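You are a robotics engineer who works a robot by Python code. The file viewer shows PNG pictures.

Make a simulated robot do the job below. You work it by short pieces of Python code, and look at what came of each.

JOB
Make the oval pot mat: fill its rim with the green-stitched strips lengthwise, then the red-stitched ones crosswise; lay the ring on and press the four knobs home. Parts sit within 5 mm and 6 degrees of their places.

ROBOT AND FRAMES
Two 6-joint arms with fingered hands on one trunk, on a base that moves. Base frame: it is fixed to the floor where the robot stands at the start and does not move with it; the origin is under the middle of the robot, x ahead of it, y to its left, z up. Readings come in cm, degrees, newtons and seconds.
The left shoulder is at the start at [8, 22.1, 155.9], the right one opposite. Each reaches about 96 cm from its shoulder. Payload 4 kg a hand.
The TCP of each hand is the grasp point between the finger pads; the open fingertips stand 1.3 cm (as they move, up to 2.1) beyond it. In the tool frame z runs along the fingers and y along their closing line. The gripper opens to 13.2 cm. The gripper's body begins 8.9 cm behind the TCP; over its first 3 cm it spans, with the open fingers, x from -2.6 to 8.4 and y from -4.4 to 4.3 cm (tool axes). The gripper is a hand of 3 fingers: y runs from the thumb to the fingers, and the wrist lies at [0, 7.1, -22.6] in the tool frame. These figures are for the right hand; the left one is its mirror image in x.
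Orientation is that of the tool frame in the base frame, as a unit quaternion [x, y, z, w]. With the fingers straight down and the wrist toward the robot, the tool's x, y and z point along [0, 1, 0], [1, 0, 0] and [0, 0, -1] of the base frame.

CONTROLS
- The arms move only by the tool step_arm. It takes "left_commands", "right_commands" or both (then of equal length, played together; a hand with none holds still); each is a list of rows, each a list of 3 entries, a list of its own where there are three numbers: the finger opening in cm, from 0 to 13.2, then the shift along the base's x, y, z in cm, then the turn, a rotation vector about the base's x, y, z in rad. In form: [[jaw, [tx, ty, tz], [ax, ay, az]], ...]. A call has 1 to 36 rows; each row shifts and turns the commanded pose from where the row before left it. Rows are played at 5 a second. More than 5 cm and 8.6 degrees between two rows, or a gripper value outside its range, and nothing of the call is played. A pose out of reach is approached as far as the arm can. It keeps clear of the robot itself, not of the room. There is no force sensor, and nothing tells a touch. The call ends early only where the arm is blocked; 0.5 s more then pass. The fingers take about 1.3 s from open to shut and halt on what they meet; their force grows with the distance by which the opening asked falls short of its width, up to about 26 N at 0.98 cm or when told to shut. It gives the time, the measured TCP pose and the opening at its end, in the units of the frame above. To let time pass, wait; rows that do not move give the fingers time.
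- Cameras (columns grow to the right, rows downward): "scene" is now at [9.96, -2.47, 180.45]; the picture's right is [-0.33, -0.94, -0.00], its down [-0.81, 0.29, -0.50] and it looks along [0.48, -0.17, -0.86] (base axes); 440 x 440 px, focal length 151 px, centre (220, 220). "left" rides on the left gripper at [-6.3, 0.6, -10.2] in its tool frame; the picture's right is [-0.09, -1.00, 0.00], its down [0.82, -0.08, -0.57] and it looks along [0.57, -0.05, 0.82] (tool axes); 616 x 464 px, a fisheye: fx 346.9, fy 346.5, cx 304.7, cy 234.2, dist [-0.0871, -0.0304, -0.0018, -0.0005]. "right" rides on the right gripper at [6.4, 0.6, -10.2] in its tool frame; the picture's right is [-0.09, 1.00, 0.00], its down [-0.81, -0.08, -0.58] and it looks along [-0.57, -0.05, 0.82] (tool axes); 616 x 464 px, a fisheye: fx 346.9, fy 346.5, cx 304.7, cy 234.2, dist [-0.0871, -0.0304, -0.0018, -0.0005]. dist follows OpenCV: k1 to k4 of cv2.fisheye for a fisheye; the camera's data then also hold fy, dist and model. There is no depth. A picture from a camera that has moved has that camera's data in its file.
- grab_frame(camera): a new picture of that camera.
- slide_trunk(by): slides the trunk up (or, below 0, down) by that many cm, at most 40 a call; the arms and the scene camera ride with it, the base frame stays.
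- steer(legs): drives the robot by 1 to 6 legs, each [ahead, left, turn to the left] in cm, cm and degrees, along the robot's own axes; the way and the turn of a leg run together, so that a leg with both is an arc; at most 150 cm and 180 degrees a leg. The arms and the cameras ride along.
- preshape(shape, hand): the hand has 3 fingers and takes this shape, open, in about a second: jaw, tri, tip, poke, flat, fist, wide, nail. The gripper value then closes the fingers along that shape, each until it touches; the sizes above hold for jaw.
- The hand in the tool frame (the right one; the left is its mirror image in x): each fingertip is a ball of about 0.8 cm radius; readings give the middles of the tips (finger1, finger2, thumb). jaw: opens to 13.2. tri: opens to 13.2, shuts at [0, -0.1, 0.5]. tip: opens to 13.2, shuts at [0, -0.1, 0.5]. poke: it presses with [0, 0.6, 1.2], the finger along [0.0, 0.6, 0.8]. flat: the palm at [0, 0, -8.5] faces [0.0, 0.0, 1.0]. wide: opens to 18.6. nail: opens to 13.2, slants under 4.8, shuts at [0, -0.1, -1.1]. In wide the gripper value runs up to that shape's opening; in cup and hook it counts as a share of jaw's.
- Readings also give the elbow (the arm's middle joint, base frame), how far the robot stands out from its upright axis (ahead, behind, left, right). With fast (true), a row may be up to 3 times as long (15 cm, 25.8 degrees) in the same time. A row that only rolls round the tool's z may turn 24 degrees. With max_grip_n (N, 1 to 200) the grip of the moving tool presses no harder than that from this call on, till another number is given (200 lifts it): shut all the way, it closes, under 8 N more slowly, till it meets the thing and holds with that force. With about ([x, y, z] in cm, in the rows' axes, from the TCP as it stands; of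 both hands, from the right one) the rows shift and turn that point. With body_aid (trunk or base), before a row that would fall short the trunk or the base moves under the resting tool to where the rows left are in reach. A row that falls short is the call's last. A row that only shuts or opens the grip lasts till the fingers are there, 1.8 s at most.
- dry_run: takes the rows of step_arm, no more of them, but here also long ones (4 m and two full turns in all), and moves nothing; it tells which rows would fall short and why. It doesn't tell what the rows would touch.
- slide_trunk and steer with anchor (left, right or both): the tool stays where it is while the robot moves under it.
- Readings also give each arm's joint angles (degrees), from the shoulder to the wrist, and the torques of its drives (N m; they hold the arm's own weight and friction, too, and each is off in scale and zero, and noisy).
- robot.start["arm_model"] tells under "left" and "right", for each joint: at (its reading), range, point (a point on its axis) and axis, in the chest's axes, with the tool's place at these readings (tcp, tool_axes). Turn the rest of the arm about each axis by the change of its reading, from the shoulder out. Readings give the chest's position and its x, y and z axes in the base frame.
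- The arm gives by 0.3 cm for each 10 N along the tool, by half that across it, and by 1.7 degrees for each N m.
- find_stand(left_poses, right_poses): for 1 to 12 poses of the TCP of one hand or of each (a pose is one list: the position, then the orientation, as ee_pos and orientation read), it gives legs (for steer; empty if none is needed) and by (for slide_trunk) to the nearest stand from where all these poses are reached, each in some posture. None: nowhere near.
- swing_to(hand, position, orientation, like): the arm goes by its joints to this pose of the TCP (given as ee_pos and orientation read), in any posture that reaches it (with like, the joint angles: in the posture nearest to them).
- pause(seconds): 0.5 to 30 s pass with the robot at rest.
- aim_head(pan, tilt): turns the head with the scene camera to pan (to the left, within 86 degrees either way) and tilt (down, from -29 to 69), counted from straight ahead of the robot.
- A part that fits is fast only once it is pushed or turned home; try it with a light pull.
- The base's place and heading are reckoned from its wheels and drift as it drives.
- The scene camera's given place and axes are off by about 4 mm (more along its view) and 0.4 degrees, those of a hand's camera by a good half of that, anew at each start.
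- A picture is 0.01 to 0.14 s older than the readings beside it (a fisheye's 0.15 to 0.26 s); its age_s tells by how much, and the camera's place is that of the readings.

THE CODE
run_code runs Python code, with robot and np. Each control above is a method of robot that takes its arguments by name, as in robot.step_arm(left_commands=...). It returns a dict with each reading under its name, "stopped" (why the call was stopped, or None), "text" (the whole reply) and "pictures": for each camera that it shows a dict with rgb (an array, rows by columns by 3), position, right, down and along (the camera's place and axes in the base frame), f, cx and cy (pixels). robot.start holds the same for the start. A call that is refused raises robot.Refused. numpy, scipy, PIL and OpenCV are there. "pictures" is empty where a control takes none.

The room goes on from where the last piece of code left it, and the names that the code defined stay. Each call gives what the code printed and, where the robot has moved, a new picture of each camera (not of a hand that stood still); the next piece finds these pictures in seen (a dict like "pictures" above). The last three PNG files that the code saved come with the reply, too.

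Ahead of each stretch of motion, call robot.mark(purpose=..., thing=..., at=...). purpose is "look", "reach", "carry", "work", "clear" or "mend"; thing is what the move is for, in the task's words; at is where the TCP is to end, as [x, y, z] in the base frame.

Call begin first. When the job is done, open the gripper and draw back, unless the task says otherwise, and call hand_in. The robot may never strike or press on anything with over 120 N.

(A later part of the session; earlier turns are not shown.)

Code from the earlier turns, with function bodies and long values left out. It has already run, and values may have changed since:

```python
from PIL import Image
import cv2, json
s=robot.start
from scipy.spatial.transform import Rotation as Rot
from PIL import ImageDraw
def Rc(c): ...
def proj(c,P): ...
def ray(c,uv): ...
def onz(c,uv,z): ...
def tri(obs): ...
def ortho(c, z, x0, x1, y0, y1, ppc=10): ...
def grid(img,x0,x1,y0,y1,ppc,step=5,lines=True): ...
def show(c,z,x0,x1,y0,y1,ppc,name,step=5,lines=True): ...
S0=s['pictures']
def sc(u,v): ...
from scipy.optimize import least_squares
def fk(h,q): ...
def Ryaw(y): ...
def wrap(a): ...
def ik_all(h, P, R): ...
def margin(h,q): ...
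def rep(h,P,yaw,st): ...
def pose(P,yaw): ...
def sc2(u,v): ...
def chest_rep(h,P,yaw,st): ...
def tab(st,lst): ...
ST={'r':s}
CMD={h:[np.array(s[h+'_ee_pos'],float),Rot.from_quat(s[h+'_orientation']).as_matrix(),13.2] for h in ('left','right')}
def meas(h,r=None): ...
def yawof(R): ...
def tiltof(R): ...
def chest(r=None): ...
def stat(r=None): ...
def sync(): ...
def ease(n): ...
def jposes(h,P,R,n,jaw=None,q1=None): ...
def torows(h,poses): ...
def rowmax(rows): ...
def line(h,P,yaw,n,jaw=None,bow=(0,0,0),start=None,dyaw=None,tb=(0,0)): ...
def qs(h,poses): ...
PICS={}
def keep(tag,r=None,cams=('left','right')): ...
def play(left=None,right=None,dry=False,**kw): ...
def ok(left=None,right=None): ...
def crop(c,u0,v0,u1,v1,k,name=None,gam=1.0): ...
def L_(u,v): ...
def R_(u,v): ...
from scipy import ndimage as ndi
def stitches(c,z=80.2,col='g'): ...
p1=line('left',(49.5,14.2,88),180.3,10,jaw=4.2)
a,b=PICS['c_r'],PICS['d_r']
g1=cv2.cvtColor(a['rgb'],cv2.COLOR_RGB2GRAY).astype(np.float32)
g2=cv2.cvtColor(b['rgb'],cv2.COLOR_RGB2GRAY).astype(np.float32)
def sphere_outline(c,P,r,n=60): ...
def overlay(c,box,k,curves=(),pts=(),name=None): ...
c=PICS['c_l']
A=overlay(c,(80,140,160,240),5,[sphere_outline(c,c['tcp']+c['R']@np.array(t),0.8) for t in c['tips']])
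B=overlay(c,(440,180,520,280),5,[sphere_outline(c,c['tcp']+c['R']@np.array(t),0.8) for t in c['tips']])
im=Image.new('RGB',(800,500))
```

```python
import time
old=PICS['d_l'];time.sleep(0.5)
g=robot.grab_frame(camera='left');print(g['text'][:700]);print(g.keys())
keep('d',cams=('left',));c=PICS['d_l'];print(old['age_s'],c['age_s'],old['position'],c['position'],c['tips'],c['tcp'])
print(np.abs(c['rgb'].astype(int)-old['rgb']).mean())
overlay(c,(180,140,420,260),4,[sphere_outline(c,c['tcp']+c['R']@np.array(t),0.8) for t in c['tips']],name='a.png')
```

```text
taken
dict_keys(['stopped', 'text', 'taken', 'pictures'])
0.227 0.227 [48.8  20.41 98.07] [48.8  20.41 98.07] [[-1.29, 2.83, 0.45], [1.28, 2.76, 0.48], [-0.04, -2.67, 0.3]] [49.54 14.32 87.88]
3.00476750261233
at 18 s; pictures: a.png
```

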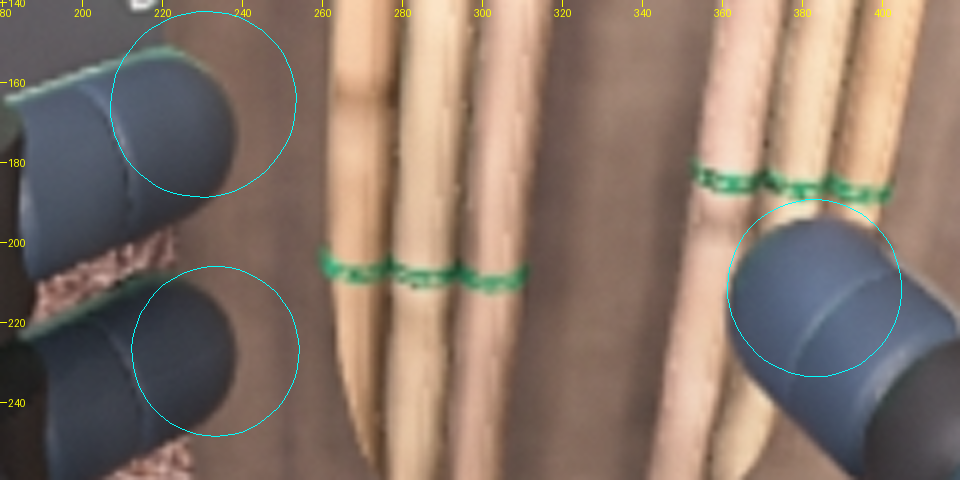

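```python
PICS['d0_l']=PICS['d_l']
ST['r']=robot.pause(seconds=0.5);stat();keep('d',cams=('left',));c=PICS['d_l'];old=PICS.pop('d0_l')
print(old['position'],c['position'],c['tips'],c['tcp'])
g1=cv2.cvtColor(old['rgb'],cv2.COLOR_RGB2GRAY).astype(np.float32);g2=cv2.cvtColor(c['rgb'],cv2.COLOR_RGB2GRAY).astype(np.float32)
print(cv2.phaseCorrelate(g1[0:170,245:460],g2[0:170,245:460]))
overlay(c,(180,140,420,260),4,[sphere_outline(c,c['tcp']+c['R']@np.array(t),0.8) for t in c['tips']],name='a.png')
```

```text
left [49.52 14.32 87.88] yaw -180.0 tilt [-0.2  0.2] w 4.24 q [-40.7, -17.7, 0.0, 137.0, -24.9, -87.2, -145.2]
right [ 66.05 -53.87 102.93] yaw -179.8 tilt [-0.2 -0.1] w 13.18 q [48.5, 35.3, 0.0, 97.1, 29.3, -101.7, 145.4]
t 18.7 chest [16.31, 7.68, 133.82] base [16.01, 8.32, -0.0] stopped None
[48.8  20.41 98.07] [48.79 20.43 98.07] [[-1.17, 2.99, 0.55], [1.23, 2.9, 0.53], [-0.08, -2.93, 0.43]] [49.52 14.32 87.88]
((1.0980275678933822, -0.10069310426845846), 0.8811569885952483)
at 19 s; pictures: scene, a.png
```

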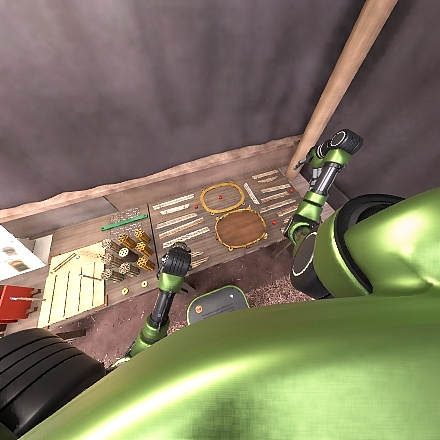

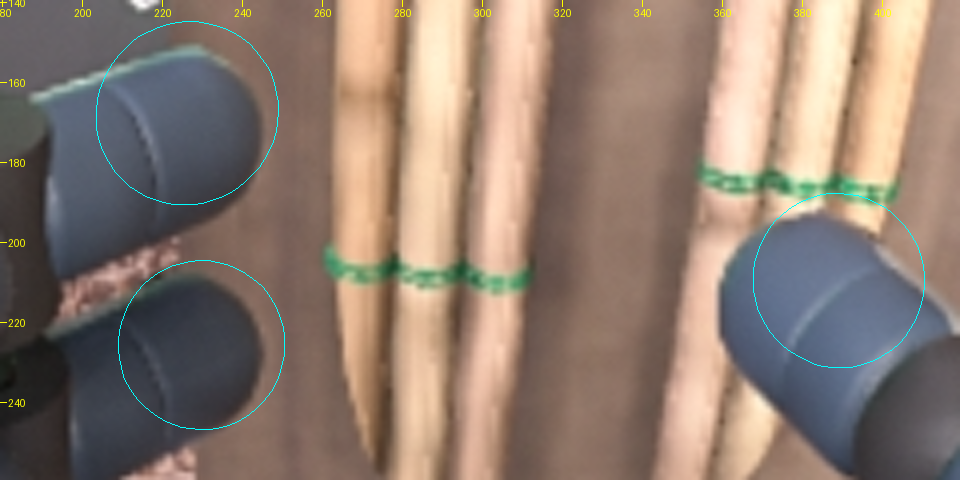

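```python
# nominal mounts
MT={'left':np.array([-6.38,0.60,-10.22]),'right':np.array([6.38,0.62,-10.25])}
def orth(M): u,_,vt=np.linalg.svd(M);return u@vt
Ml=orth(np.mean([Rc(c)@c['R'] for c in PICS.values() if c['cam']=='left']+[(Rc(c)@c['R'])*np.array([[-1,1,1],[-1,1,1],[-1,1,1]])*np.array([[-1],[1],[1]]) for c in PICS.values() if c['cam']=='right'],0))
MR={'left':Ml,'right':Ml*np.array([-1,1,1])*np.array([[-1],[1],[1]])}   # rows: camera axes in tool frame
print(Ml.round(4))
CAL={'left':np.zeros(6),'right':np.zeros(6)}
def toolpose(c):
    h=c['cam'];R2=orth(MR[h].T@Rc(c)).T;R=orth(R2+c['R'])
    return (c['tcp']+c['position']-R@MT[h])/2,R
def mkcam(c,cal=None,d=None,drift=None):
    h=c['cam'];cal=CAL[h] if cal is None else cal
    if 'tp' not in c: c['tp']=toolpose(c)
    p,R=c['tp']
    d=c.get('d') if d is None else d
    if d is not None: p=p+d[:3];R=Rot.from_rotvec(d[3:]).as_matrix()@R
    if drift is not None:
        Q=Rot.from_rotvec([0,0,drift[2]]).as_matrix();o=np.array([65,-19,0.]);p=Q@(p-o)+o+[drift[0],drift[1],0];R=Q@R
    A=Rot.from_rotvec(cal[3:]).as_matrix()@MR[h]@R.T
    o=dict(c);o['position']=p+R@(MT[h]+cal[:3]);o['right'],o['down'],o['along']=A;o['tcp']=p;o['R']=R
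    return o
def patch(c,P,ang,hw,hl,ppc=20):
    # rows along direction ang (deg), columns across (to its left)
    a=np.radians(ang);e=np.array([np.cos(a),np.sin(a),0]);n=np.array([-np.sin(a),np.cos(a),0])
    l=np.arange(-round(hl*ppc),round(hl*ppc)+1)/ppc;w=np.arange(-round(hw*ppc),round(hw*ppc)+1)/ppc
    X=np.asarray(P,float)+l[:,None,None]*e+w[None,:,None]*n
    uv=proj(c,X).astype(np.float32)
    im=cv2.remap(c['rgb'].astype(np.float32),uv[...,0],uv[...,1],cv2.INTER_CUBIC)
    valid=(uv[...,0]>1)&(uv[...,0]<614)&(uv[...,1]>0.5)&(uv[...,1]<462)&(np.hypot(uv[...,0]-308,uv[...,1]-232)<308)
    return im,l,w,valid,e,n
def peak(x,y):
    i=int(np.argmax(y))
    if 0<i<len(y)-1:
        den=y[i-1]-2*y[i]+y[i+1]
        if den<0: return x[i]+(x[1]-x[0])*0.5*(y[i-1]-y[i+1])/den,y[i]
    return x[i],y[i]
def chroma(im,col):
    R,G,B=im[...,0],im[...,1],im[...,2]
    return (G-R)/(G+R+20) if col=='g' else (R-G-0.6*np.clip(G-B,0,99))/(R+G+20)
def stitch_at(c,P,ang,col,rl=1.3,rw=0.9):
    im,l,w,valid,e,n=patch(c,P,ang,1.5+rw+.5,rl+.6)
    if valid[:,np.abs(w)<1.6].mean()<0.8: return None
    ch=chroma(im,col);ch=np.where(valid,ch,np.nan);ch=np.nan_to_num(ch-np.nanmedian(np.nan_to_num(ch,nan=0),0))
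    k=ndi.uniform_filter1d(ndi.gaussian_filter1d(ch,2.5,axis=0),56,axis=1)
    k[np.abs(l)>rl]=-1;k[:,np.abs(w)>rw]=-1
    i,j=np.unravel_index(np.argmax(k),k.shape)
    if k[i,j]<0.05: return None
    prof=ndi.gaussian_filter1d(ch[max(i-6,0):i+7].mean(0),1.5);pk=np.percentile(prof[max(j-25,0):j+25],35)
    on=np.clip((prof/pk-0.2)/0.6,0,1)*(np.abs(w-w[j])<2.0);wc=(on*w).sum()/on.sum();wd=on.sum()/20
    pl=ch[:,np.abs(w-wc)<1.2].mean(1);m=np.clip(pl-0.3*pl[max(i-3,0):i+4].max(),0,9)*(np.abs(l-l[i])<0.6);lc=(m*l).sum()/m.sum()
    if not 2.5<wd<3.6: return None
    return np.asarray(P)+lc*e+wc*n,wd
# name: centre, direction (deg), stitch spacing, colour
STR={'G-3':[48.6,13.8,90.6,7.2,'g'],'G+3':[53.85,15.8,91.5,7.15,'g'],'G+1':[65.0,11.9,94,18.4,'g'],'G0':[71.7,12.9,96,19,'g'],'G2a':[77.8,15,92.2,15.9,'g'],'G-1':[92.4,13.8,92.5,18.4,'g'],
 'R3a':[86,14.2,90,11.6,'r'],'G2b':[67.85,-47.3,91.5,16,'g'],'R0':[51.0,-51,90,14.8,'r'],'R4a':[56.8,-51.5,93.5,5,'r'],'R2a':[62.3,-53.7,94,13.6,'r'],'R2b':[74.3,-49.4,90.7,13.7,'r'],
 'R1a':[80.6,-54,85.6,14.6,'r'],'R4b':[89.3,-53,90,5,'r'],'R1b':[95.2,-53.6,90,14.6,'r'],'R3b':[82.9,-35.4,1,11.6,'r']}
def spts(n,z=80.2):
    x,y,a,sp,col=STR[n];e=np.array([np.cos(np.radians(a)),np.sin(np.radians(a)),0])
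    return [np.array([x,y,z])+e*sp/2*k for k in (-1,1)]
OBS=[]
for k in ['s_l','a_l','b_l','c_l','d_l','s_r','a_r','b_r','c_r','d_r']:
    c=mkcam(PICS[k]);o=[]
    for n in STR:
        for i,P in enumerate(spts(n)):
            if np.linalg.norm(P-c['position'])>55: continue
            r=stitch_at(c,P,STR[n][2],STR[n][4])
            if r: OBS.append((k,n+'.%d'%i,proj(c,r[0]),0.6));o.append('%s.%d'%(n,i))
    print(k,o)
```

```text
[[-9.390e-02 -9.956e-01 -6.000e-04]
 [ 8.150e-01 -7.650e-02 -5.744e-01]
 [ 5.718e-01 -5.440e-02  8.186e-01]]
s_l ['G-3.1', 'G+3.1', 'G+1.1', 'G0.1', 'G2a.1', 'R3a.1']
a_l ['G-3.1', 'G+3.1', 'G+1.1', 'G0.1', 'G2a.1', 'G-1.1', 'R3a.1']
b_l ['G+1.1', 'G0.1', 'G2a.1', 'G-1.1', 'R3a.1']
c_l ['G-3.0', 'G-3.1', 'G+3.0', 'G+3.1', 'G+1.0', 'G+1.1', 'G0.0', 'G0.1', 'G2a.0', 'G2a.1', 'G-1.0', 'G-1.1', 'R3a.1']
d_l ['G-3.0', 'G-3.1', 'G+3.0', 'G+3.1', 'G+1.1', 'G0.0', 'G2a.0']
s_r ['R0.0', 'R2a.0']
a_r ['R2a.0']
b_r ['G2b.0', 'R0.0', 'R4a.0', 'R4a.1', 'R2a.0', 'R2b.0', 'R1a.0']
c_r ['G2b.0', 'G2b.1', 'R0.0', 'R0.1', 'R4a.0', 'R4a.1', 'R2a.0', 'R2a.1', 'R2b.0', 'R2b.1', 'R1a.0', 'R1a.1', 'R4b.0', 'R4b.1', 'R1b.0', 'R1b.1', 'R3b.0', 'R3b.1']
d_r ['G2b.0', 'G2b.1', 'R0.0', 'R0.1', 'R4a.0', 'R4a.1', 'R2a.0', 'R2a.1', 'R2b.0', 'R2b.1', 'R1a.0', 'R1a.1', 'R4b.0', 'R4b.1', 'R1b.0', 'R1b.1', 'R3b.0', 'R3b.1']
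at 19 s; pictures: none, as the robot has not moved
```

```python
def tipfit(c,t,a0,a1,show_=None):
    P=c['tcp']+c['R']@np.array(t);d=P-c['position'];D=np.linalg.norm(d);d/=D
    img=c['rgb'].astype(np.float32);f=ndi.gaussian_filter((img[...,2]-img[...,0])/(img[...,2]+img[...,0]+20),0.7)
    for it in range(3):
        e1=c['right']-d*(c['right']@d);e1/=np.linalg.norm(e1);e2=np.cross(d,e1)
        an=np.radians(np.linspace(a0,a1,30));rr=np.linspace(0.45,1.15,57) if it==0 else np.linspace(0.6,0.95,29)
        X=c['position']+D*d+rr[None,:,None]*(np.cos(an)[:,None,None]*e1+np.sin(an)[:,None,None]*e2)
        uv=proj(c,X).astype(np.float32);v=cv2.remap(f,uv[...,0],uv[...,1],cv2.INTER_LINEAR)
        g=-np.gradient(v,axis=1);r=np.array([peak(rr,x)[0] for x in g]);pts=np.c_[r*np.cos(an),r*np.sin(an)]
        so=least_squares(lambda p:np.r_[np.hypot(*(pts-p[:2]).T)-p[2],(p[2]-0.78)*1.0],[0,0,.78],loss='soft_l1',f_scale=0.02)
        d=D*d+so.x[0]*e1+so.x[1]*e2;d/=np.linalg.norm(d)
    return proj(c,c['position']+D*d),so.x[2],np.abs(so.fun).mean()
TIPS=[]
for k,i,t,a0,a1 in [('d_l',0,[-1.2,2.92,0.5],-70,60),('d_l',1,[1.2,2.92,0.5],-70,60),('d_l',2,[0,-2.93,0.4],150,300),('c_l',0,[-1.2,7.42,.5],-130,20),('c_l',2,[0,-7.5,.4],170,330),('a_l',2,[0,-7.5,.4],170,330),('a_l',0,[-1.2,7.42,.5],-130,20),
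     ('c_r',0,[1.2,7.42,.5],160,310),('c_r',2,[0,-7.5,.4],-150,10),('b_r',0,[1.2,7.42,.5],160,310),('b_r',2,[0,-7.5,.4],-150,10)]:
    c=mkcam(PICS[k]);uv,r,e=tipfit(c,t,a0,a1);print(k,i,uv.round(1),(uv-proj(c,c['tcp']+c['R']@np.array(t))).round(1),round(r,3),round(e,3))
    TIPS.append((k,np.array(t),uv))
for n,a,b in [('peg nl',(80,259),(917,1184)),('peg fl',(681,289),(459,1241)),('peg nr',(150,544),(1001,851)),('peg fr',(590,567),(373,921)),
   ('ear nl',(90,201),(908,1141)),('ear fl',(672,232),(457,1196)),('ear nr',(147,502),(985,793)),('ear fr',(589,526),(376,868)),
   ('knob ring',(986,343),(75,1101)),('ring ear nl',(815,190),(348,1193)),('ring ear nr',(697,490),(238,885))]:
    OBS+=[('c_l',n,L_(*a),0.8),('c_r',n,R_(*b),0.8)]
STAND={k:(0 if k[0] in 'sa' else 1) for k in PICS}
def BA(obs,tips,verbose=True,same=()):
    ks=sorted({o[0] for o in obs});names=[n for n in dict.fromkeys(o[1] for o in obs) if sum(o[1]==n for o in obs)>1 or any(n in g for g in same)]
    obs=[o for o in obs if o[1] in names];ks=sorted({o[0] for o in obs})
    stands=sorted({STAND.get(k,CUR) for k in ks}-{CUR})
    P0=[]
    for n in names:
        oo=[(mkcam(PICS[o[0]]),o[2]) for o in obs if o[1]==n]
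        P0.append(onz(oo[-1][0],oo[-1][1],80.3) if (len(oo)<2 or '.' in n) else tri(oo)[0])
    x0=np.r_[CAL['left'],CAL['right'],np.zeros(3*len(stands)),np.zeros(6*len(ks)),np.ravel(P0),[80.3]*len(same)]
    o1=12;o2=o1+3*len(stands);o3=o2+6*len(ks);o4=o3+3*len(names)
    by={k:(np.array([names.index(o[1]) for o in obs if o[0]==k]),np.array([o[2] for o in obs if o[0]==k]),np.array([o[3] for o in obs if o[0]==k])) for k in ks}
    def cams(x):
        out={}
        for i,k in enumerate(ks):
            st=STAND.get(k,CUR);dr=x[o1+3*stands.index(st):][:3] if st in stands else None
            out[k]=mkcam(PICS[k],x[:6] if PICS[k]['cam']=='left' else x[6:12],x[o2+6*i:o2+6*i+6],dr)
        return out
    def res(x):
        cs=cams(x);P=x[o3:o4].reshape(-1,3);r=[]
        for k in ks: i,uv,sg=by[k];r.append(((proj(cs[k],P[i])-uv)/sg[:,None]).ravel())
        for k,t,uv in tips:
            c=mkcam(PICS[k],x[:6] if PICS[k]['cam']=='left' else x[6:12]);r.append((proj(c,c['tcp']+c['R']@t)-uv)/1.5)
        r.append(x[:12]/np.tile([.2,.2,.25,.004,.004,.004],2));r.append(x[o1:o2]/np.tile([1,1,.01],len(stands)))
        r.append(x[o2:o3]/np.tile([.05,.05,.05,.0015,.0015,.0015],len(ks)))
        for j,g in enumerate(same): r.append(np.array([(P[names.index(n),2]-x[o4+j])/0.04 for n in g if n in names]))
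        return np.concatenate(r)
    so=least_squares(res,x0,loss='soft_l1',f_scale=1.5,x_scale='jac',max_nfev=25);x=so.x
    cov=np.linalg.inv(so.jac.T@so.jac);sd=np.sqrt(np.diag(cov))
    cs=cams(x);P=dict(zip(names,x[o3:o4].reshape(-1,3)))
    if verbose:
        print('cal L',x[:3].round(2),np.degrees(x[3:6]).round(2),'sd',sd[:3].round(2),np.degrees(sd[3:6]).round(2));print('cal R',x[6:9].round(2),np.degrees(x[9:12]).round(2),'sd',sd[6:9].round(2),np.degrees(sd[9:12]).round(2))
        print('drift',x[o1:o2].round(4),'levels',x[o4:].round(2),sd[o4:].round(2))
        print({k:round(float(np.sqrt(np.mean((proj(cs[k],x[o3:o4].reshape(-1,3)[by[k][0]])-by[k][1])**2))),2) for k in ks})
    return dict(cal={'left':x[:6],'right':x[6:12]},P=P,cams=cs,d={k:x[o2+6*i:o2+6*i+6] for i,k in enumerate(ks)},levels=x[o4:],drift=x[o1:o2])
CUR=1
allst=[n+'.%d'%i for n in STR for i in (0,1) if any(o[1]==n+'.%d'%i for o in OBS)]
B=BA(OBS,TIPS,same=[allst,['peg nl','peg fl','peg nr','peg fr'],['ear nl','ear fl','ear nr','ear fr']])
for n,p in B['P'].items():
    if '.' not in n: print(n,p.round(2))
for n in STR:
    if n+'.0' in B['P'] and n+'.1' in B['P']:
        a,b=B['P'][n+'.0'],B['P'][n+'.1'];print(n,((a+b)/2).round(2),np.degrees(np.arctan2(*(b-a)[1::-1])).round(1),np.linalg.norm(b-a).round(2))
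```

```text
d_l 0 [221.3 173.3] [-2.8 -0.1] 0.796 0.011
d_l 1 [224.  228.4] [-1.7 -1.7] 0.756 0.009
d_l 2 [381.6 216.3] [-1.8 -0.9] 0.823 0.013
c_l 0 [109.1 170.9] [-7.   0.3] 0.841 0.055
c_l 2 [482.6 225.7] [-0.4 -1.8] 0.805 0.026
a_l 2 [484.2 227.8] [1.2 0.3] 0.855 0.02
a_l 0 [113.6 173.2] [-2.4  2.6] 0.736 0.025
c_r 0 [485.2 168.6] [-7.5 -1.6] 0.768 0.034
c_r 2 [120.7 226.1] [-5.6 -1.1] 0.779 0.026
b_r 0 [483.6 167.9] [-9.  -2.3] 0.765 0.013
b_r 2 [118.  224.5] [-8.3 -2.6] 0.784 0.026
cal L [ 0.03 -0.08  0.14] [0.24 0.06 0.03] sd [0.05 0.04 0.05] [0.14 0.11 0.1 ]
cal R [-0.08  0.35 -0.13] [-0.33 -0.28 -0.14] sd [0.06 0.07 0.06] [0.14 0.15 0.12]
drift [-9.350e-02 -3.056e-01 -3.000e-04] levels [80.63 84.18 81.7 ] [0.1  0.12 0.13]
{'a_l': 0.31, 'a_r': 0.2, 'b_l': 0.28, 'b_r': 0.2, 'c_l': 0.36, 'c_r': 0.21, 'd_l': 0.27, 'd_r': 0.18, 's_l': 0.31, 's_r': 0.11}
peg nl [49.9  -9.   84.18]
peg fl [69.86 -8.31 84.18]
peg nr [ 50.47 -29.68  84.18]
peg fr [ 70.46 -29.24  84.17]
ear nl [49.8 -8.8 81.7]
ear fl [69.85 -8.21 81.69]
ear nr [ 50.21 -29.9   81.7 ]
ear fr [ 70.48 -29.18  81.7 ]
knob ring [ 85.16 -15.53  81.2 ]
ring ear nl [74.94 -7.01 80.55]
ring ear nr [ 75.44 -27.68  80.65]
G-3 [48.8  13.67 80.64] 90.8 7.09
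G+3 [53.91 15.69 80.63] 91.7 7.08
G+1 [65.03 11.81 80.63] 94.1 18.28
G0 [71.48 12.71 80.63] 96.2 18.98
G2a [77.63 14.77 80.64] 92.9 15.88
G-1 [92.04 13.68 80.63] 93.9 18.28
G2b [ 67.17 -47.43  80.63] 91.5 15.86
R0 [ 50.6  -51.12  80.63] 90.1 14.73
R4a [ 56.09 -51.64  80.63] 93.3 4.99
R2a [ 61.52 -53.86  80.63] 94.7 13.58
R2b [ 73.59 -49.45  80.63] 90.8 13.58
R1a [ 79.7  -54.    80.64] 86.7 14.47
R4b [ 88.24 -53.14  80.63] 89.4 4.99
R1b [ 94.14 -53.64  80.63] 90.2 14.44
R3b [ 81.87 -35.95  80.63] 1.8 11.45
at 19 s; pictures: none, as the robot has not moved
```

```python
CAL.update(B['cal'])
for k in B['d']: PICS[k]['d']=B['d'][k]
def darkline(c,P,ang,hw=0.9,hl=1.5):
    im,l,w,valid,e,n=patch(c,P,ang,hw+0.5,hl,40)
    if valid.mean()<0.99: return None
    g=im.mean(2).mean(0);g=ndi.gaussian_filter1d(g,10)-ndi.gaussian_filter1d(g,2);m=np.abs(w)<hw
    x,v=peak(w[m],g[m]);return np.asarray(P)+x*n,v
for P,ks in [((62.1,24,79.8),['s_l','a_l','b_l','c_l','d_l']),((62.3,12,79.8),['c_l','d_l']),((79.6,28,79.8),['s_l','a_l','b_l','c_l']),((63.7,-64.5,79.8),['s_r','a_r','b_r']),((63.4,-41,79.8),['c_r','d_r']),((80.3,-63,79.8),['c_r','b_r'])]:
    A=[];b=[];o=[]
    for k in ks:
        c=B['cams'][k];r=darkline(c,P,91)
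        if r:
            sl=(r[0][0]-c['position'][0])/(c['position'][2]-P[2]);o.append((k,round(r[0][0],2),round(sl,2),round(r[1],1)));A.append([1,sl]);b.append(r[0][0])
    print(P,o,np.linalg.lstsq(np.array(A),np.array(b),rcond=None)[0]+[0,P[2]])
c=B['cams']['d_l']
crop(c,470,15,616,140,7,'a.png')
crop(c,255,330,475,464,5,'b.png')
```

```text
(62.1, 24, 79.8) [('s_l', np.float64(62.6), np.float64(0.09), np.float32(33.3)), ('a_l', np.float64(62.64), np.float64(0.12), np.float32(30.3)), ('b_l', np.float64(61.95), np.float64(-0.56), np.float32(63.0)), ('c_l', np.float64(62.15), np.float64(0.08), np.float32(31.4)), ('d_l', np.float64(62.97), np.float64(0.77), np.float32(27.2))] [62.38509939 80.57826928]
(62.3, 12, 79.8) [('c_l', np.float64(62.48), np.float64(0.09), np.float32(24.7)), ('d_l', np.float64(62.56), np.float64(0.75), np.float32(21.5))] [62.46816585 79.92173414]
(79.6, 28, 79.8) [('s_l', np.float64(79.72), np.float64(0.79), np.float32(3.3)), ('a_l', np.float64(80.32), np.float64(0.84), np.float32(0.6)), ('b_l', np.float64(79.56), np.float64(0.16), np.float32(30.9)), ('c_l', np.float64(79.7), np.float64(0.61), np.float32(15.5))] [79.37641493 80.55254348]
(63.7, -64.5, 79.8) [('s_r', np.float64(63.64), np.float64(0.85), np.float32(9.3)), ('a_r', np.float64(63.66), np.float64(0.79), np.float32(10.2)), ('b_r', np.float64(62.83), np.float64(0.12), np.float32(19.8))] [62.69425254 80.95901832]
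(63.4, -41, 79.8) [('c_r', np.float64(63.94), np.float64(-0.04), np.float32(23.1)), ('d_r', np.float64(63.92), np.float64(-0.04), np.float32(20.1))] [64.42106285 93.0406221 ]
(80.3, -63, 79.8) [('c_r', np.float64(80.08), np.float64(0.44), np.float32(26.2)), ('b_r', np.float64(79.52), np.float64(0.78), np.float32(20.2))] [80.81113755 78.15666703]
at 19 s; pictures: a.png, b.png
```

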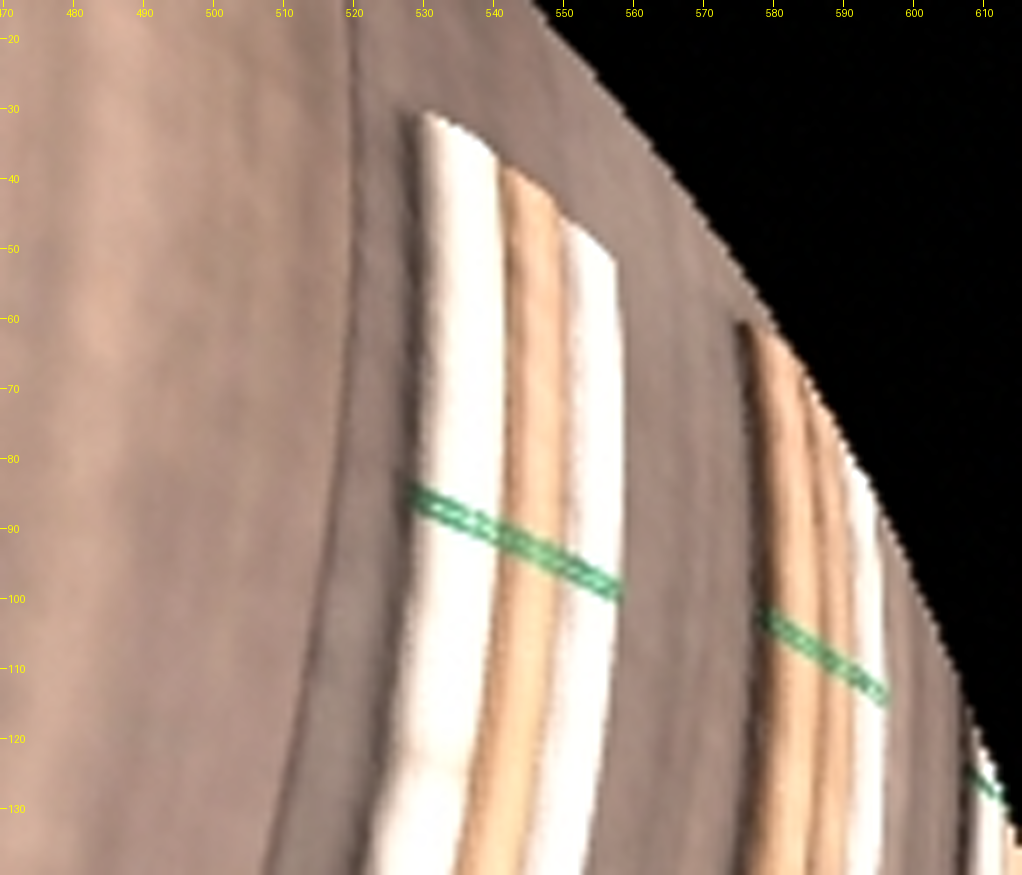

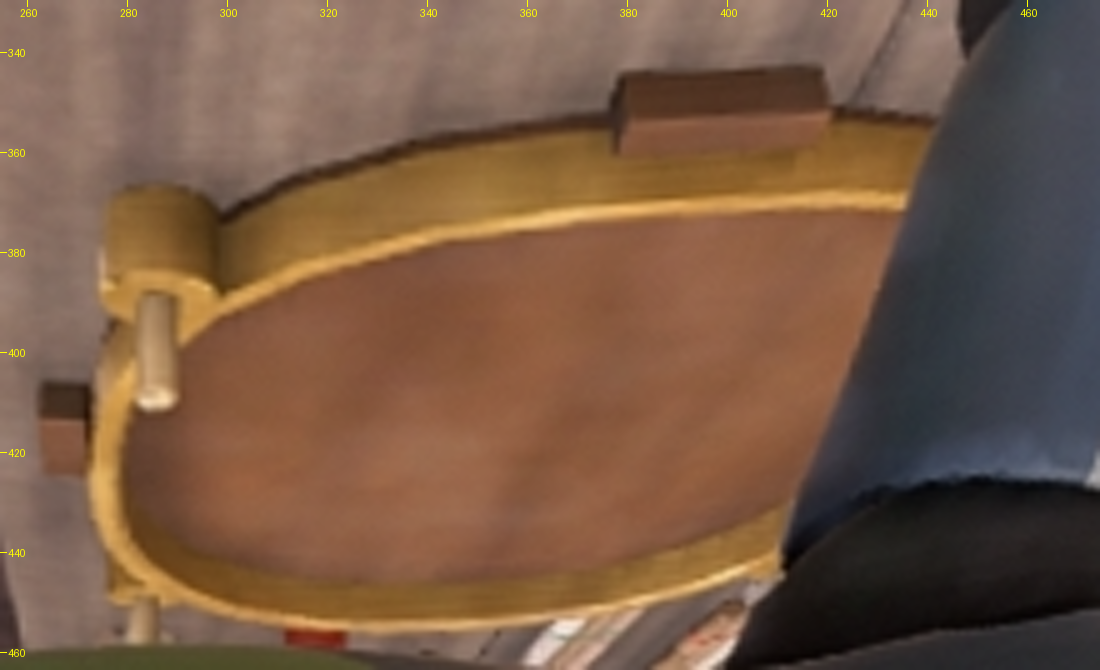

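```python
def drop_z(c,top,ztop,bot):
    T=onz(c,np.array(top,float),ztop);d=ray(c,np.array(bot,float));t=((T-c['position'])[:2]@d[:2])/(d[:2]@d[:2]);return T.round(2),(c['position']+t*d).round(2)
c=B['cams']['d_l']
print(drop_z(c,(286,383.7),81.7,(287,366.3)),drop_z(c,(424,367.5),81.7,(426,350.8)),drop_z(c,(350,372.5),81.7,(350,356.3)),drop_z(c,(340,454),81.7,(340,445.5)))
c=B['cams']['c_r'];print(drop_z(c,R_(376,848),81.7,R_(378,806)),drop_z(c,R_(690,1217),81.7,R_(690,1187)))
c=B['cams']['c_l'];print(drop_z(c,L_(385,551),81.7,L_(385,524)))
def rimfit(cs,z=81.7,name=None):
    pass
A=grid(ortho(B['cams']['c_l'],81.7,46,75,-37,-2,20),46,75,-37,-2,20,lines=False);A2=grid(ortho(B['cams']['c_r'],81.7,46,75,-37,-2,20),46,75,-37,-2,20,lines=False)
im=Image.new('RGB',(1400,580));im.paste(A,(0,0));im.paste(A2,(700,0));im.save('a.png')
```

```text
(array([49.86, -8.09, 81.7 ]), array([49.9 , -8.08, 79.63])) (array([62.61, -5.08, 81.7 ]), array([63.11, -4.8 , 79.87])) (array([55.45, -5.54, 81.7 ]), array([55.58, -5.51, 79.86])) (array([ 59.63, -33.13,  81.7 ]), array([ 59.69, -33.12,  79.99]))
(array([ 70.37, -30.04,  81.7 ]), array([ 70.38, -30.04,  79.7 ])) (array([59.5 , -4.56, 81.7 ]), array([59.33, -4.57, 80.  ]))
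(array([ 61.26, -32.71,  81.7 ]), array([ 61.21, -32.71,  80.11]))
at 19 s; pictures: a.png
```

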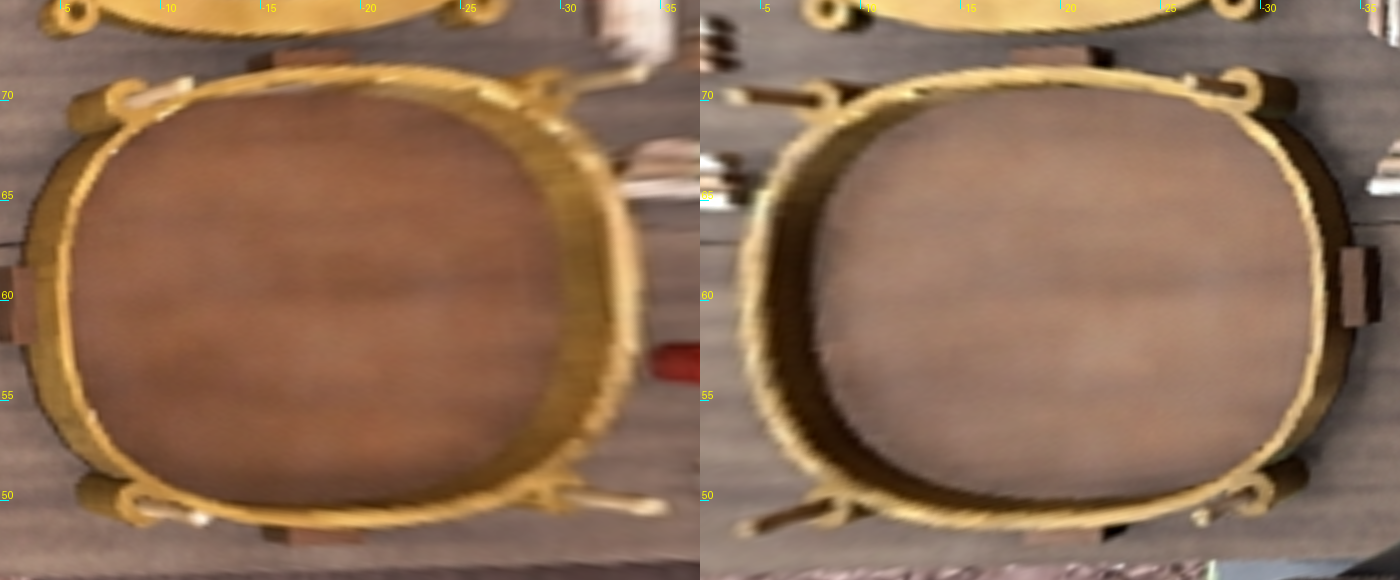

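```python
def ease(n):
    t=np.arange(1,n+1)/n
    return t*t*(3-2*t)*0.85+t*0.15
def hold(ps,n=1,jaw=None):
    P,R,j=ps[-1];return ps+[(P,R,j if jaw is None else jaw)]*n
def snap(tag,h):
    keep(tag,cams=(h,));k=tag+'_'+h[0];STAND[k]=CUR;return k
def addobs(k,names=None,dmax=45,z=80.6):
    c=mkcam(PICS[k]);o=[]
    for n in names or STR:
        for i,P in enumerate(spts(n,z)):
            if np.linalg.norm(P-c['position'])>dmax: continue
            r=stitch_at(c,P,STR[n][2],STR[n][4],0.7,0.6)
            if r: OBS.append((k,n+'.%d'%i,proj(c,r[0]),0.6));o.append((n+'.%d'%i,(r[0]-P)[:2].round(2).tolist(),round(float(r[1]),2)))
    print(k,o)
def updstr(B,names=None):
    for n in names or STR:
        if n+'.0' in B['P'] and n+'.1' in B['P']:
            a,b=B['P'][n+'.0'],B['P'][n+'.1'];m=(a+b)/2
            STR[n][:4]=[m[0],m[1],np.degrees(np.arctan2(*(b-a)[1::-1])),np.linalg.norm((b-a)[:2])]
updstr(B)
a=line('left',(48.65,13.7,83.3),180.8,5,jaw=3.8);b=line('left',(48.65,13.7,81.3),180.8,4,start=a[-1])
def path(h,wps,n,jaw=None,start=None,smooth=0.8):
    # wps: list of (P,yaw,jaw); a smooth flowing path through the corner points
    p0,r0,j0=start or CMD[h];V=[np.r_[p0,yawof(r0),j0]]
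    for P,y,j in wps: V.append(np.r_[P,V[-1][3]+wrap(y-V[-1][3]),j])
    V=np.array(V);d=np.sqrt((np.diff(V[:,:3],axis=0)**2).sum(1)+(np.diff(V[:,3])*0.3)**2)
    # short legs get more time
    wgt=np.maximum(d,1e-3)**0.6;S=np.r_[0,np.cumsum(wgt)]/wgt.sum()
    tt=np.linspace(0,1,801);D=np.stack([np.interp(tt,S,V[:,i]) for i in range(5)],1)
    sg=smooth*800/n*0.6
    pad=np.r_[2*D[0]-D[200:0:-1],D,2*D[-1]-D[-2:-202:-1]];D=ndi.gaussian_filter1d(pad,sg,axis=0)[200:-200]
    g0=Rot.from_matrix(r0@Ryaw(yawof(r0)).T).as_rotvec()
    t=np.arange(1,n+1)/n;e=t*t*(3-2*t)*0.6+0.4*t;out=[]
    for u in e:
        v=V[-1] if u>0.9999 else D[int(round(u*800))]
        out.append((v[:3].copy(),Rot.from_rotvec(g0*(1-u)).as_matrix()@Ryaw(v[3]),float(np.clip(v[4],0,13.2))))
    return out
p=hold(path('left',[((48.65,13.7,83.5),180.8,3.8),((48.65,13.7,81.3),180.8,3.8)],8),2)
print(np.array([q[0] for q in p]).round(2))
play(p);stat();k=snap('e','left');print(ST['r']['left_fingertips'],ST['r']['left_joint torques']);addobs(k)
```

```text
[[49.39 14.14 87.44]
 [49.23 14.04 86.57]
 [49.03 13.92 85.49]
 [48.8  13.79 84.31]
 [48.66 13.71 83.23]
 [48.65 13.7  82.39]
 [48.65 13.7  81.73]
 [48.65 13.7  81.3 ]
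 [48.65 13.7  81.3 ]
 [48.65 13.7  81.3 ]]
left [48.73 13.62 81.42] yaw -179.5 tilt [-0.1  0.2] w 3.92 q [-42.9, -21.1, 0.0, 128.3, -27.0, -77.4, -137.6]
right [ 66.04 -53.85 102.91] yaw -179.8 tilt [-0.2 -0.1] w 13.18 q [48.5, 35.3, 0.0, 97.1, 29.3, -101.7, 145.4]
t 21.2 chest [16.26, 7.7, 133.82] base [16.01, 8.32, -0.0] stopped None
[[-1.23, 2.68, 0.48], [1.17, 2.7, 0.45], [0.08, -2.79, 0.39]] [-1.68, 0.84, 0.81, 4.76, 0.18, 0.21, 0.17]
e_l [('G+3.1', [-0.01, -0.07], 3.09), ('G0.0', [0.28, -0.3], 2.82)]
at 21 s; pictures: scene, left
```

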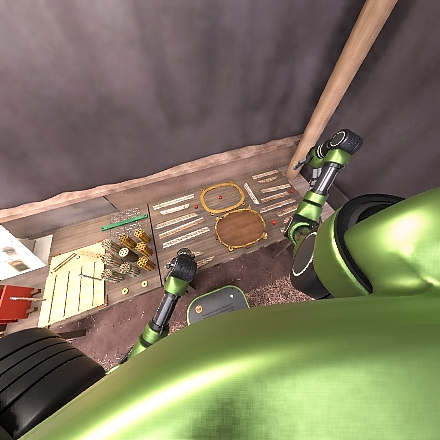

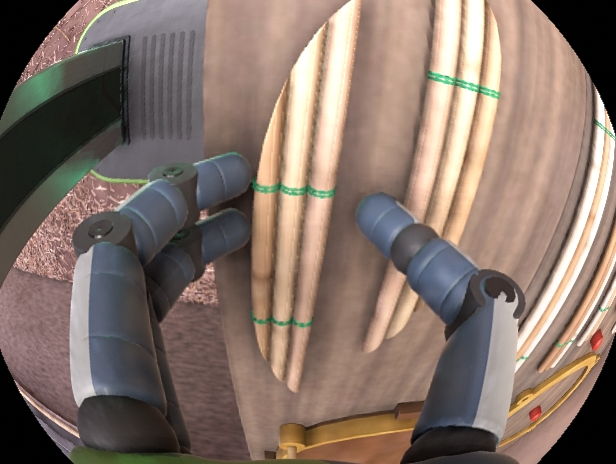

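```python
ims=[]
for k in ('c_l','d_l','e_l'):
    c=mkcam(PICS[k]);im=grid(ortho(c,80.5,44,58,-4,28,30),44,58,-4,28,30,step=2,lines=False);d=ImageDraw.Draw(im)
    if k=='e_l':
        for t in c['tips']:
            P=c['tcp']+c['R']@np.array(t);u,v=(28-P[1])*30,(58-P[0])*30;d.ellipse([u-24,v-24,u+24,v+24],outline='cyan')
    ims.append(im)
im=Image.new('RGB',(960,1260))
for i,a in enumerate(ims): im.paste(a,(0,420*i))
im.save('a.png')
crop(PICS['e_l'],180,100,440,410,3,'b.png')
print(ST['r']['text'])
```

```text
time_s: 21.2
left_ee_pos: [48.73, 13.62, 81.42]
left_orientation: [0.71, -0.704, -0.002, -0.001]
left_width: 3.92
left_shape: jaw
left_fingertips: [[-1.23, 2.68, 0.48], [1.17, 2.7, 0.45], [0.08, -2.79, 0.39]]
left_joint angles: [-42.9, -21.1, 0.0, 128.3, -27.0, -77.4, -137.6]
left_joint torques: [-1.68, 0.84, 0.81, 4.76, 0.18, 0.21, 0.17]
left_elbow: [16.9, 36.64, 97.48]
right_ee_pos: [66.04, -53.85, 102.91]
right_orientation: [0.708, -0.706, -0.001, 0.002]
right_width: 13.18
right_shape: jaw
right_fingertips: [[1.24, 7.3, 0.44], [-1.26, 7.48, 0.57], [-0.06, -7.54, 0.38]]
right_joint angles: [48.5, 35.3, 0.0, 97.1, 29.3, -101.7, 145.4]
right_joint torques: [1.32, 15.91, -1.09, 6.38, 0.55, 0.54, 0.04]
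right_elbow: [40.62, -32.93, 105.58]
left joints allow a turn about the tool's z of: [20.0, -60.0]
trunk travel left (down, up): [-59.1, 24.9]
robot x, y, heading: [16.01, 8.32, -0.0]
stands out: [58.7, 29.0, 36.5, 70.5]
chest position: [16.26, 7.7, 133.82]
chest axes: [[1.0, -0.0016, -0.0013], [0.0016, 1.0, 0.0011], [0.0013, -0.0011, 1.0]]
head pan, tilt: [-19.3, 59.5]
at 21 s; pictures: a.png, b.png
```

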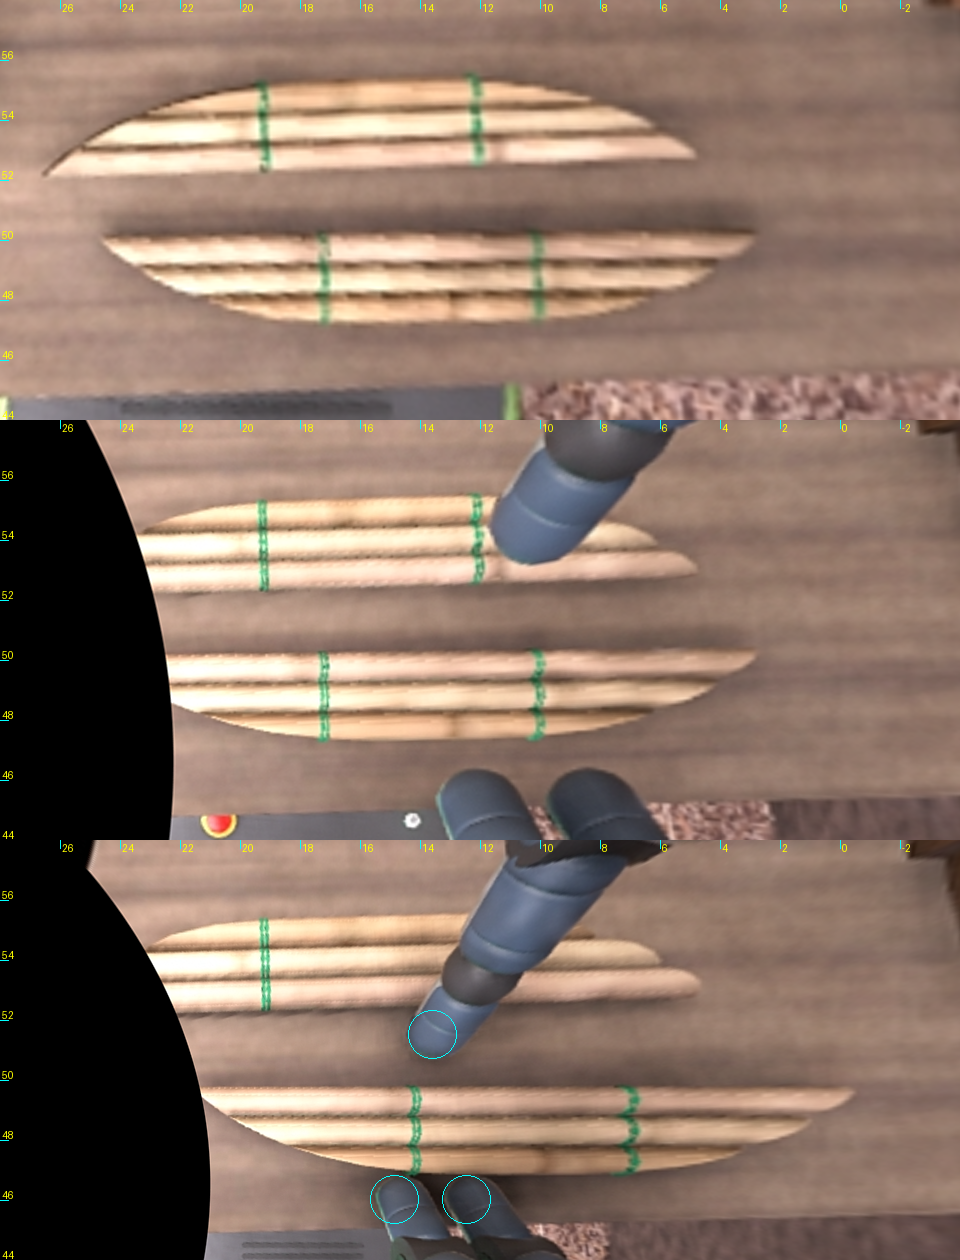

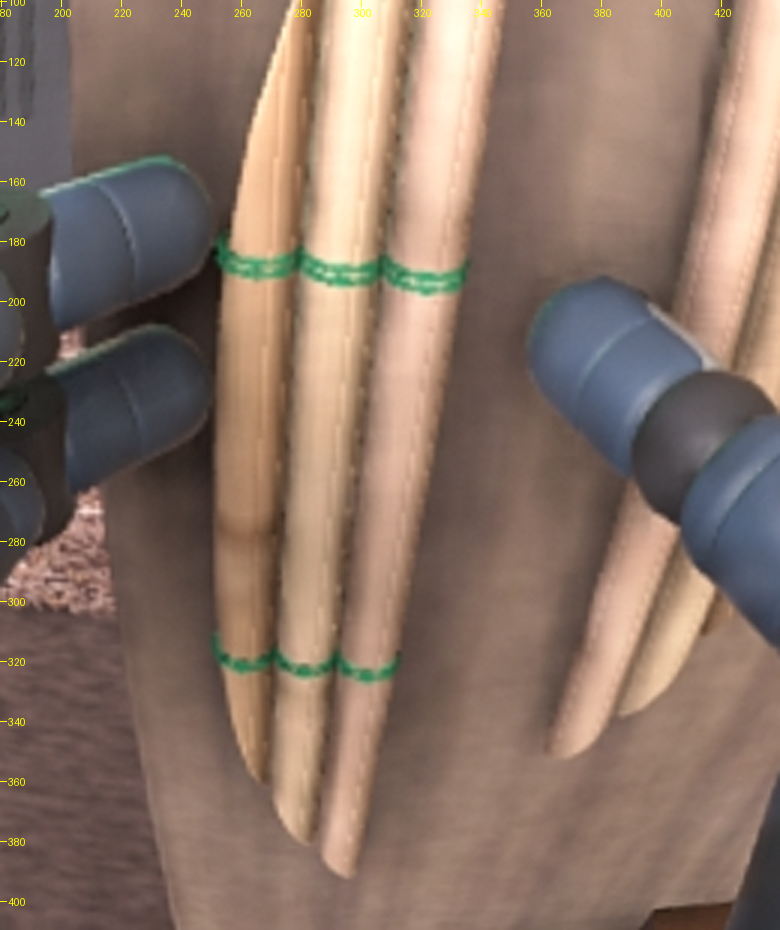

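```python
OBS=[o for o in OBS if not (o[0]=='e_l' and o[1]=='G0.0')]
STR['G-3'][:3]=[48.26,10.58,90.1]
c=mkcam(PICS['e_l']);pp=[stitch_at(c,P,90,'g',0.7,0.6)[0] for P in spts('G-3',80.6)];print(pp)
m=(pp[0]+pp[1])/2;off=c['tcp']-CMD['left'][0];print(m,off)
T=np.array([m[0]-off[0],m[1]-off[1],81.0])
robot.mark(purpose='reach',thing='near green-stitched end strip',at=T.round(1).tolist())
p=path('left',[((T[0],13.3,81.35),180.3,3.8),((T[0],T[1],81.3),180.2,3.8),(T,180.2,3.8)],6)
p=hold(p,1);p=hold(p,1,jaw=0);p=hold(p,1)
play(p,max_grip_n=10);stat();k=snap('f','left');print(ST['r']['left_fingertips'],ST['r']['left_joint torques'])
```

```text
[array([48.31870258,  7.04438662, 80.6       ]), array([48.29426106, 14.1963543 , 80.6       ])]
[48.30648182 10.62037046 80.6       ] [ 0.06045017 -0.06543724  0.06376783]
left [48.43 10.65 81.52] yaw -179.8 tilt [ 0.6 -0.2] w 2.64 q [-48.5, -18.4, 0.0, 126.1, -29.7, -79.7, -133.1]
right [ 66.02 -53.87 102.93] yaw -179.8 tilt [-0.2 -0.1] w 13.18 q [48.5, 35.3, 0.0, 97.1, 29.3, -101.7, 145.4]
t 23.6 chest [16.24, 7.82, 133.84] base [16.01, 8.32, -0.0] stopped None
[[-1.19, 2.06, 0.46], [1.24, 2.13, 0.51], [-0.03, -2.34, 0.35]] [-1.44, -1.35, 0.32, 0.63, 0.97, -0.79, -0.01]
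at 24 s; pictures: scene, left
```

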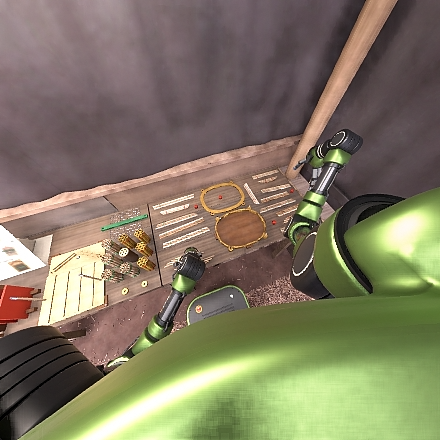

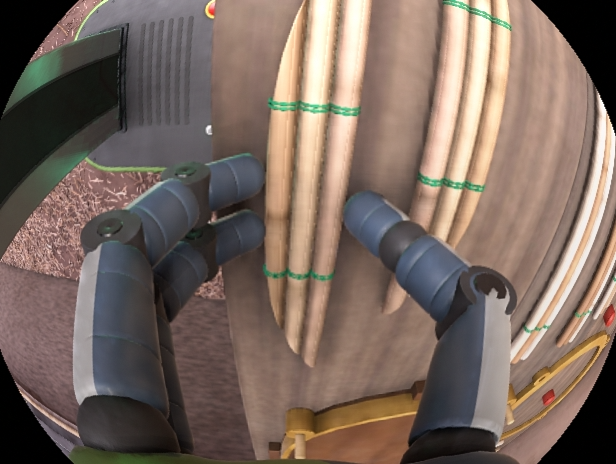

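```python
c=mkcam(PICS['f_l']);print(c['tcp'],c['position'])
for n in ('G-3','G+3'):
    pp=[stitch_at(c,P,STR[n][2],'g',0.9,0.6) for P in spts(n,80.6)];print(pp)
    if pp[0] and pp[1]: print(np.linalg.norm(pp[0][0]-pp[1][0]))
for i,(a0,a1) in enumerate([(-70,60),(-70,60),(150,300)]):
    uv,r,e=tipfit(c,c['tips'][i],a0,a1);print(uv.round(1),proj(c,c['tcp']+c['R']@np.array(c['tips'][i])).round(1),round(r,2),round(e,3))
crop(c,200,130,420,300,6,'a.png',gam=0.8)
```

```text
[48.42547588 10.64832193 81.4875172 ] [47.7896723  17.04088554 91.53480964]
[(array([48.55872668,  7.08619581, 80.6       ]), np.float32(3.0874577)), (array([48.44092164, 14.29354042, 80.6       ]), np.float32(3.0520573))]
7.208307315639091
[(array([54.06375051, 12.14702411, 80.6       ]), np.float32(3.1445465)), None]
[242.2 175.1] [245.4 174.9] 0.76 0.022
[244.3 230.4] [243.5 232.1] 0.76 0.016
[366.1 214.2] [367.4 215.5] 0.85 0.016
at 24 s; pictures: a.png
```

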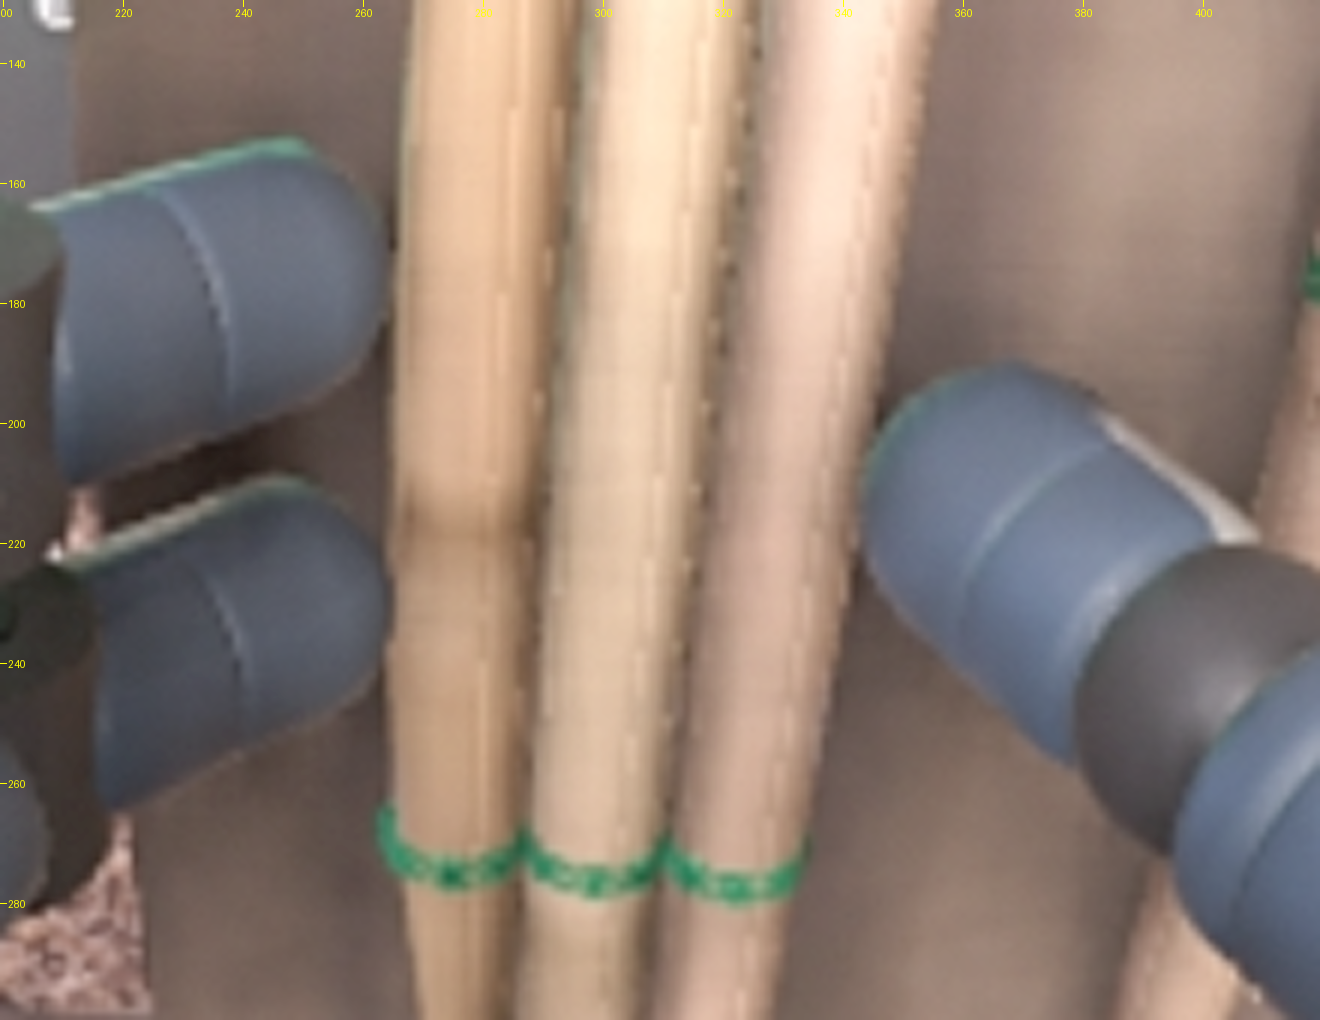

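```python
P0=CMD['left'][0].copy();R=CMD['left'][1]
robot.mark(purpose='carry',thing='near green-stitched end strip',at=[54,-19,82])
p=[(P0+[0,0,z],R,0) for z in (0.5,1.1,1.9,2.8,3.8,4.6,5.0,5.0)]
play(p);stat();k=snap('g','left');print(ST['r']['left_fingertips'],ST['r']['left_joint torques'])
```

```text
left [48.32 10.72 86.03] yaw -179.8 tilt [0.1 0.1] w 0.0 q [-48.6, -16.3, 0.0, 132.6, -28.9, -87.6, -137.4]
right [ 66.05 -53.86 102.93] yaw -179.8 tilt [-0.2 -0.1] w 13.18 q [48.5, 35.3, 0.0, 97.2, 29.3, -101.8, 145.4]
t 25.9 chest [16.39, 7.59, 133.85] base [16.01, 8.32, -0.0] stopped None
[[-1.22, 0.4, 0.53], [1.26, 0.33, 0.44], [0.05, -0.5, 0.28]] [-1.57, 3.77, 0.55, 5.7, -0.28, 0.22, -0.01]
at 26 s; pictures: scene, left
```

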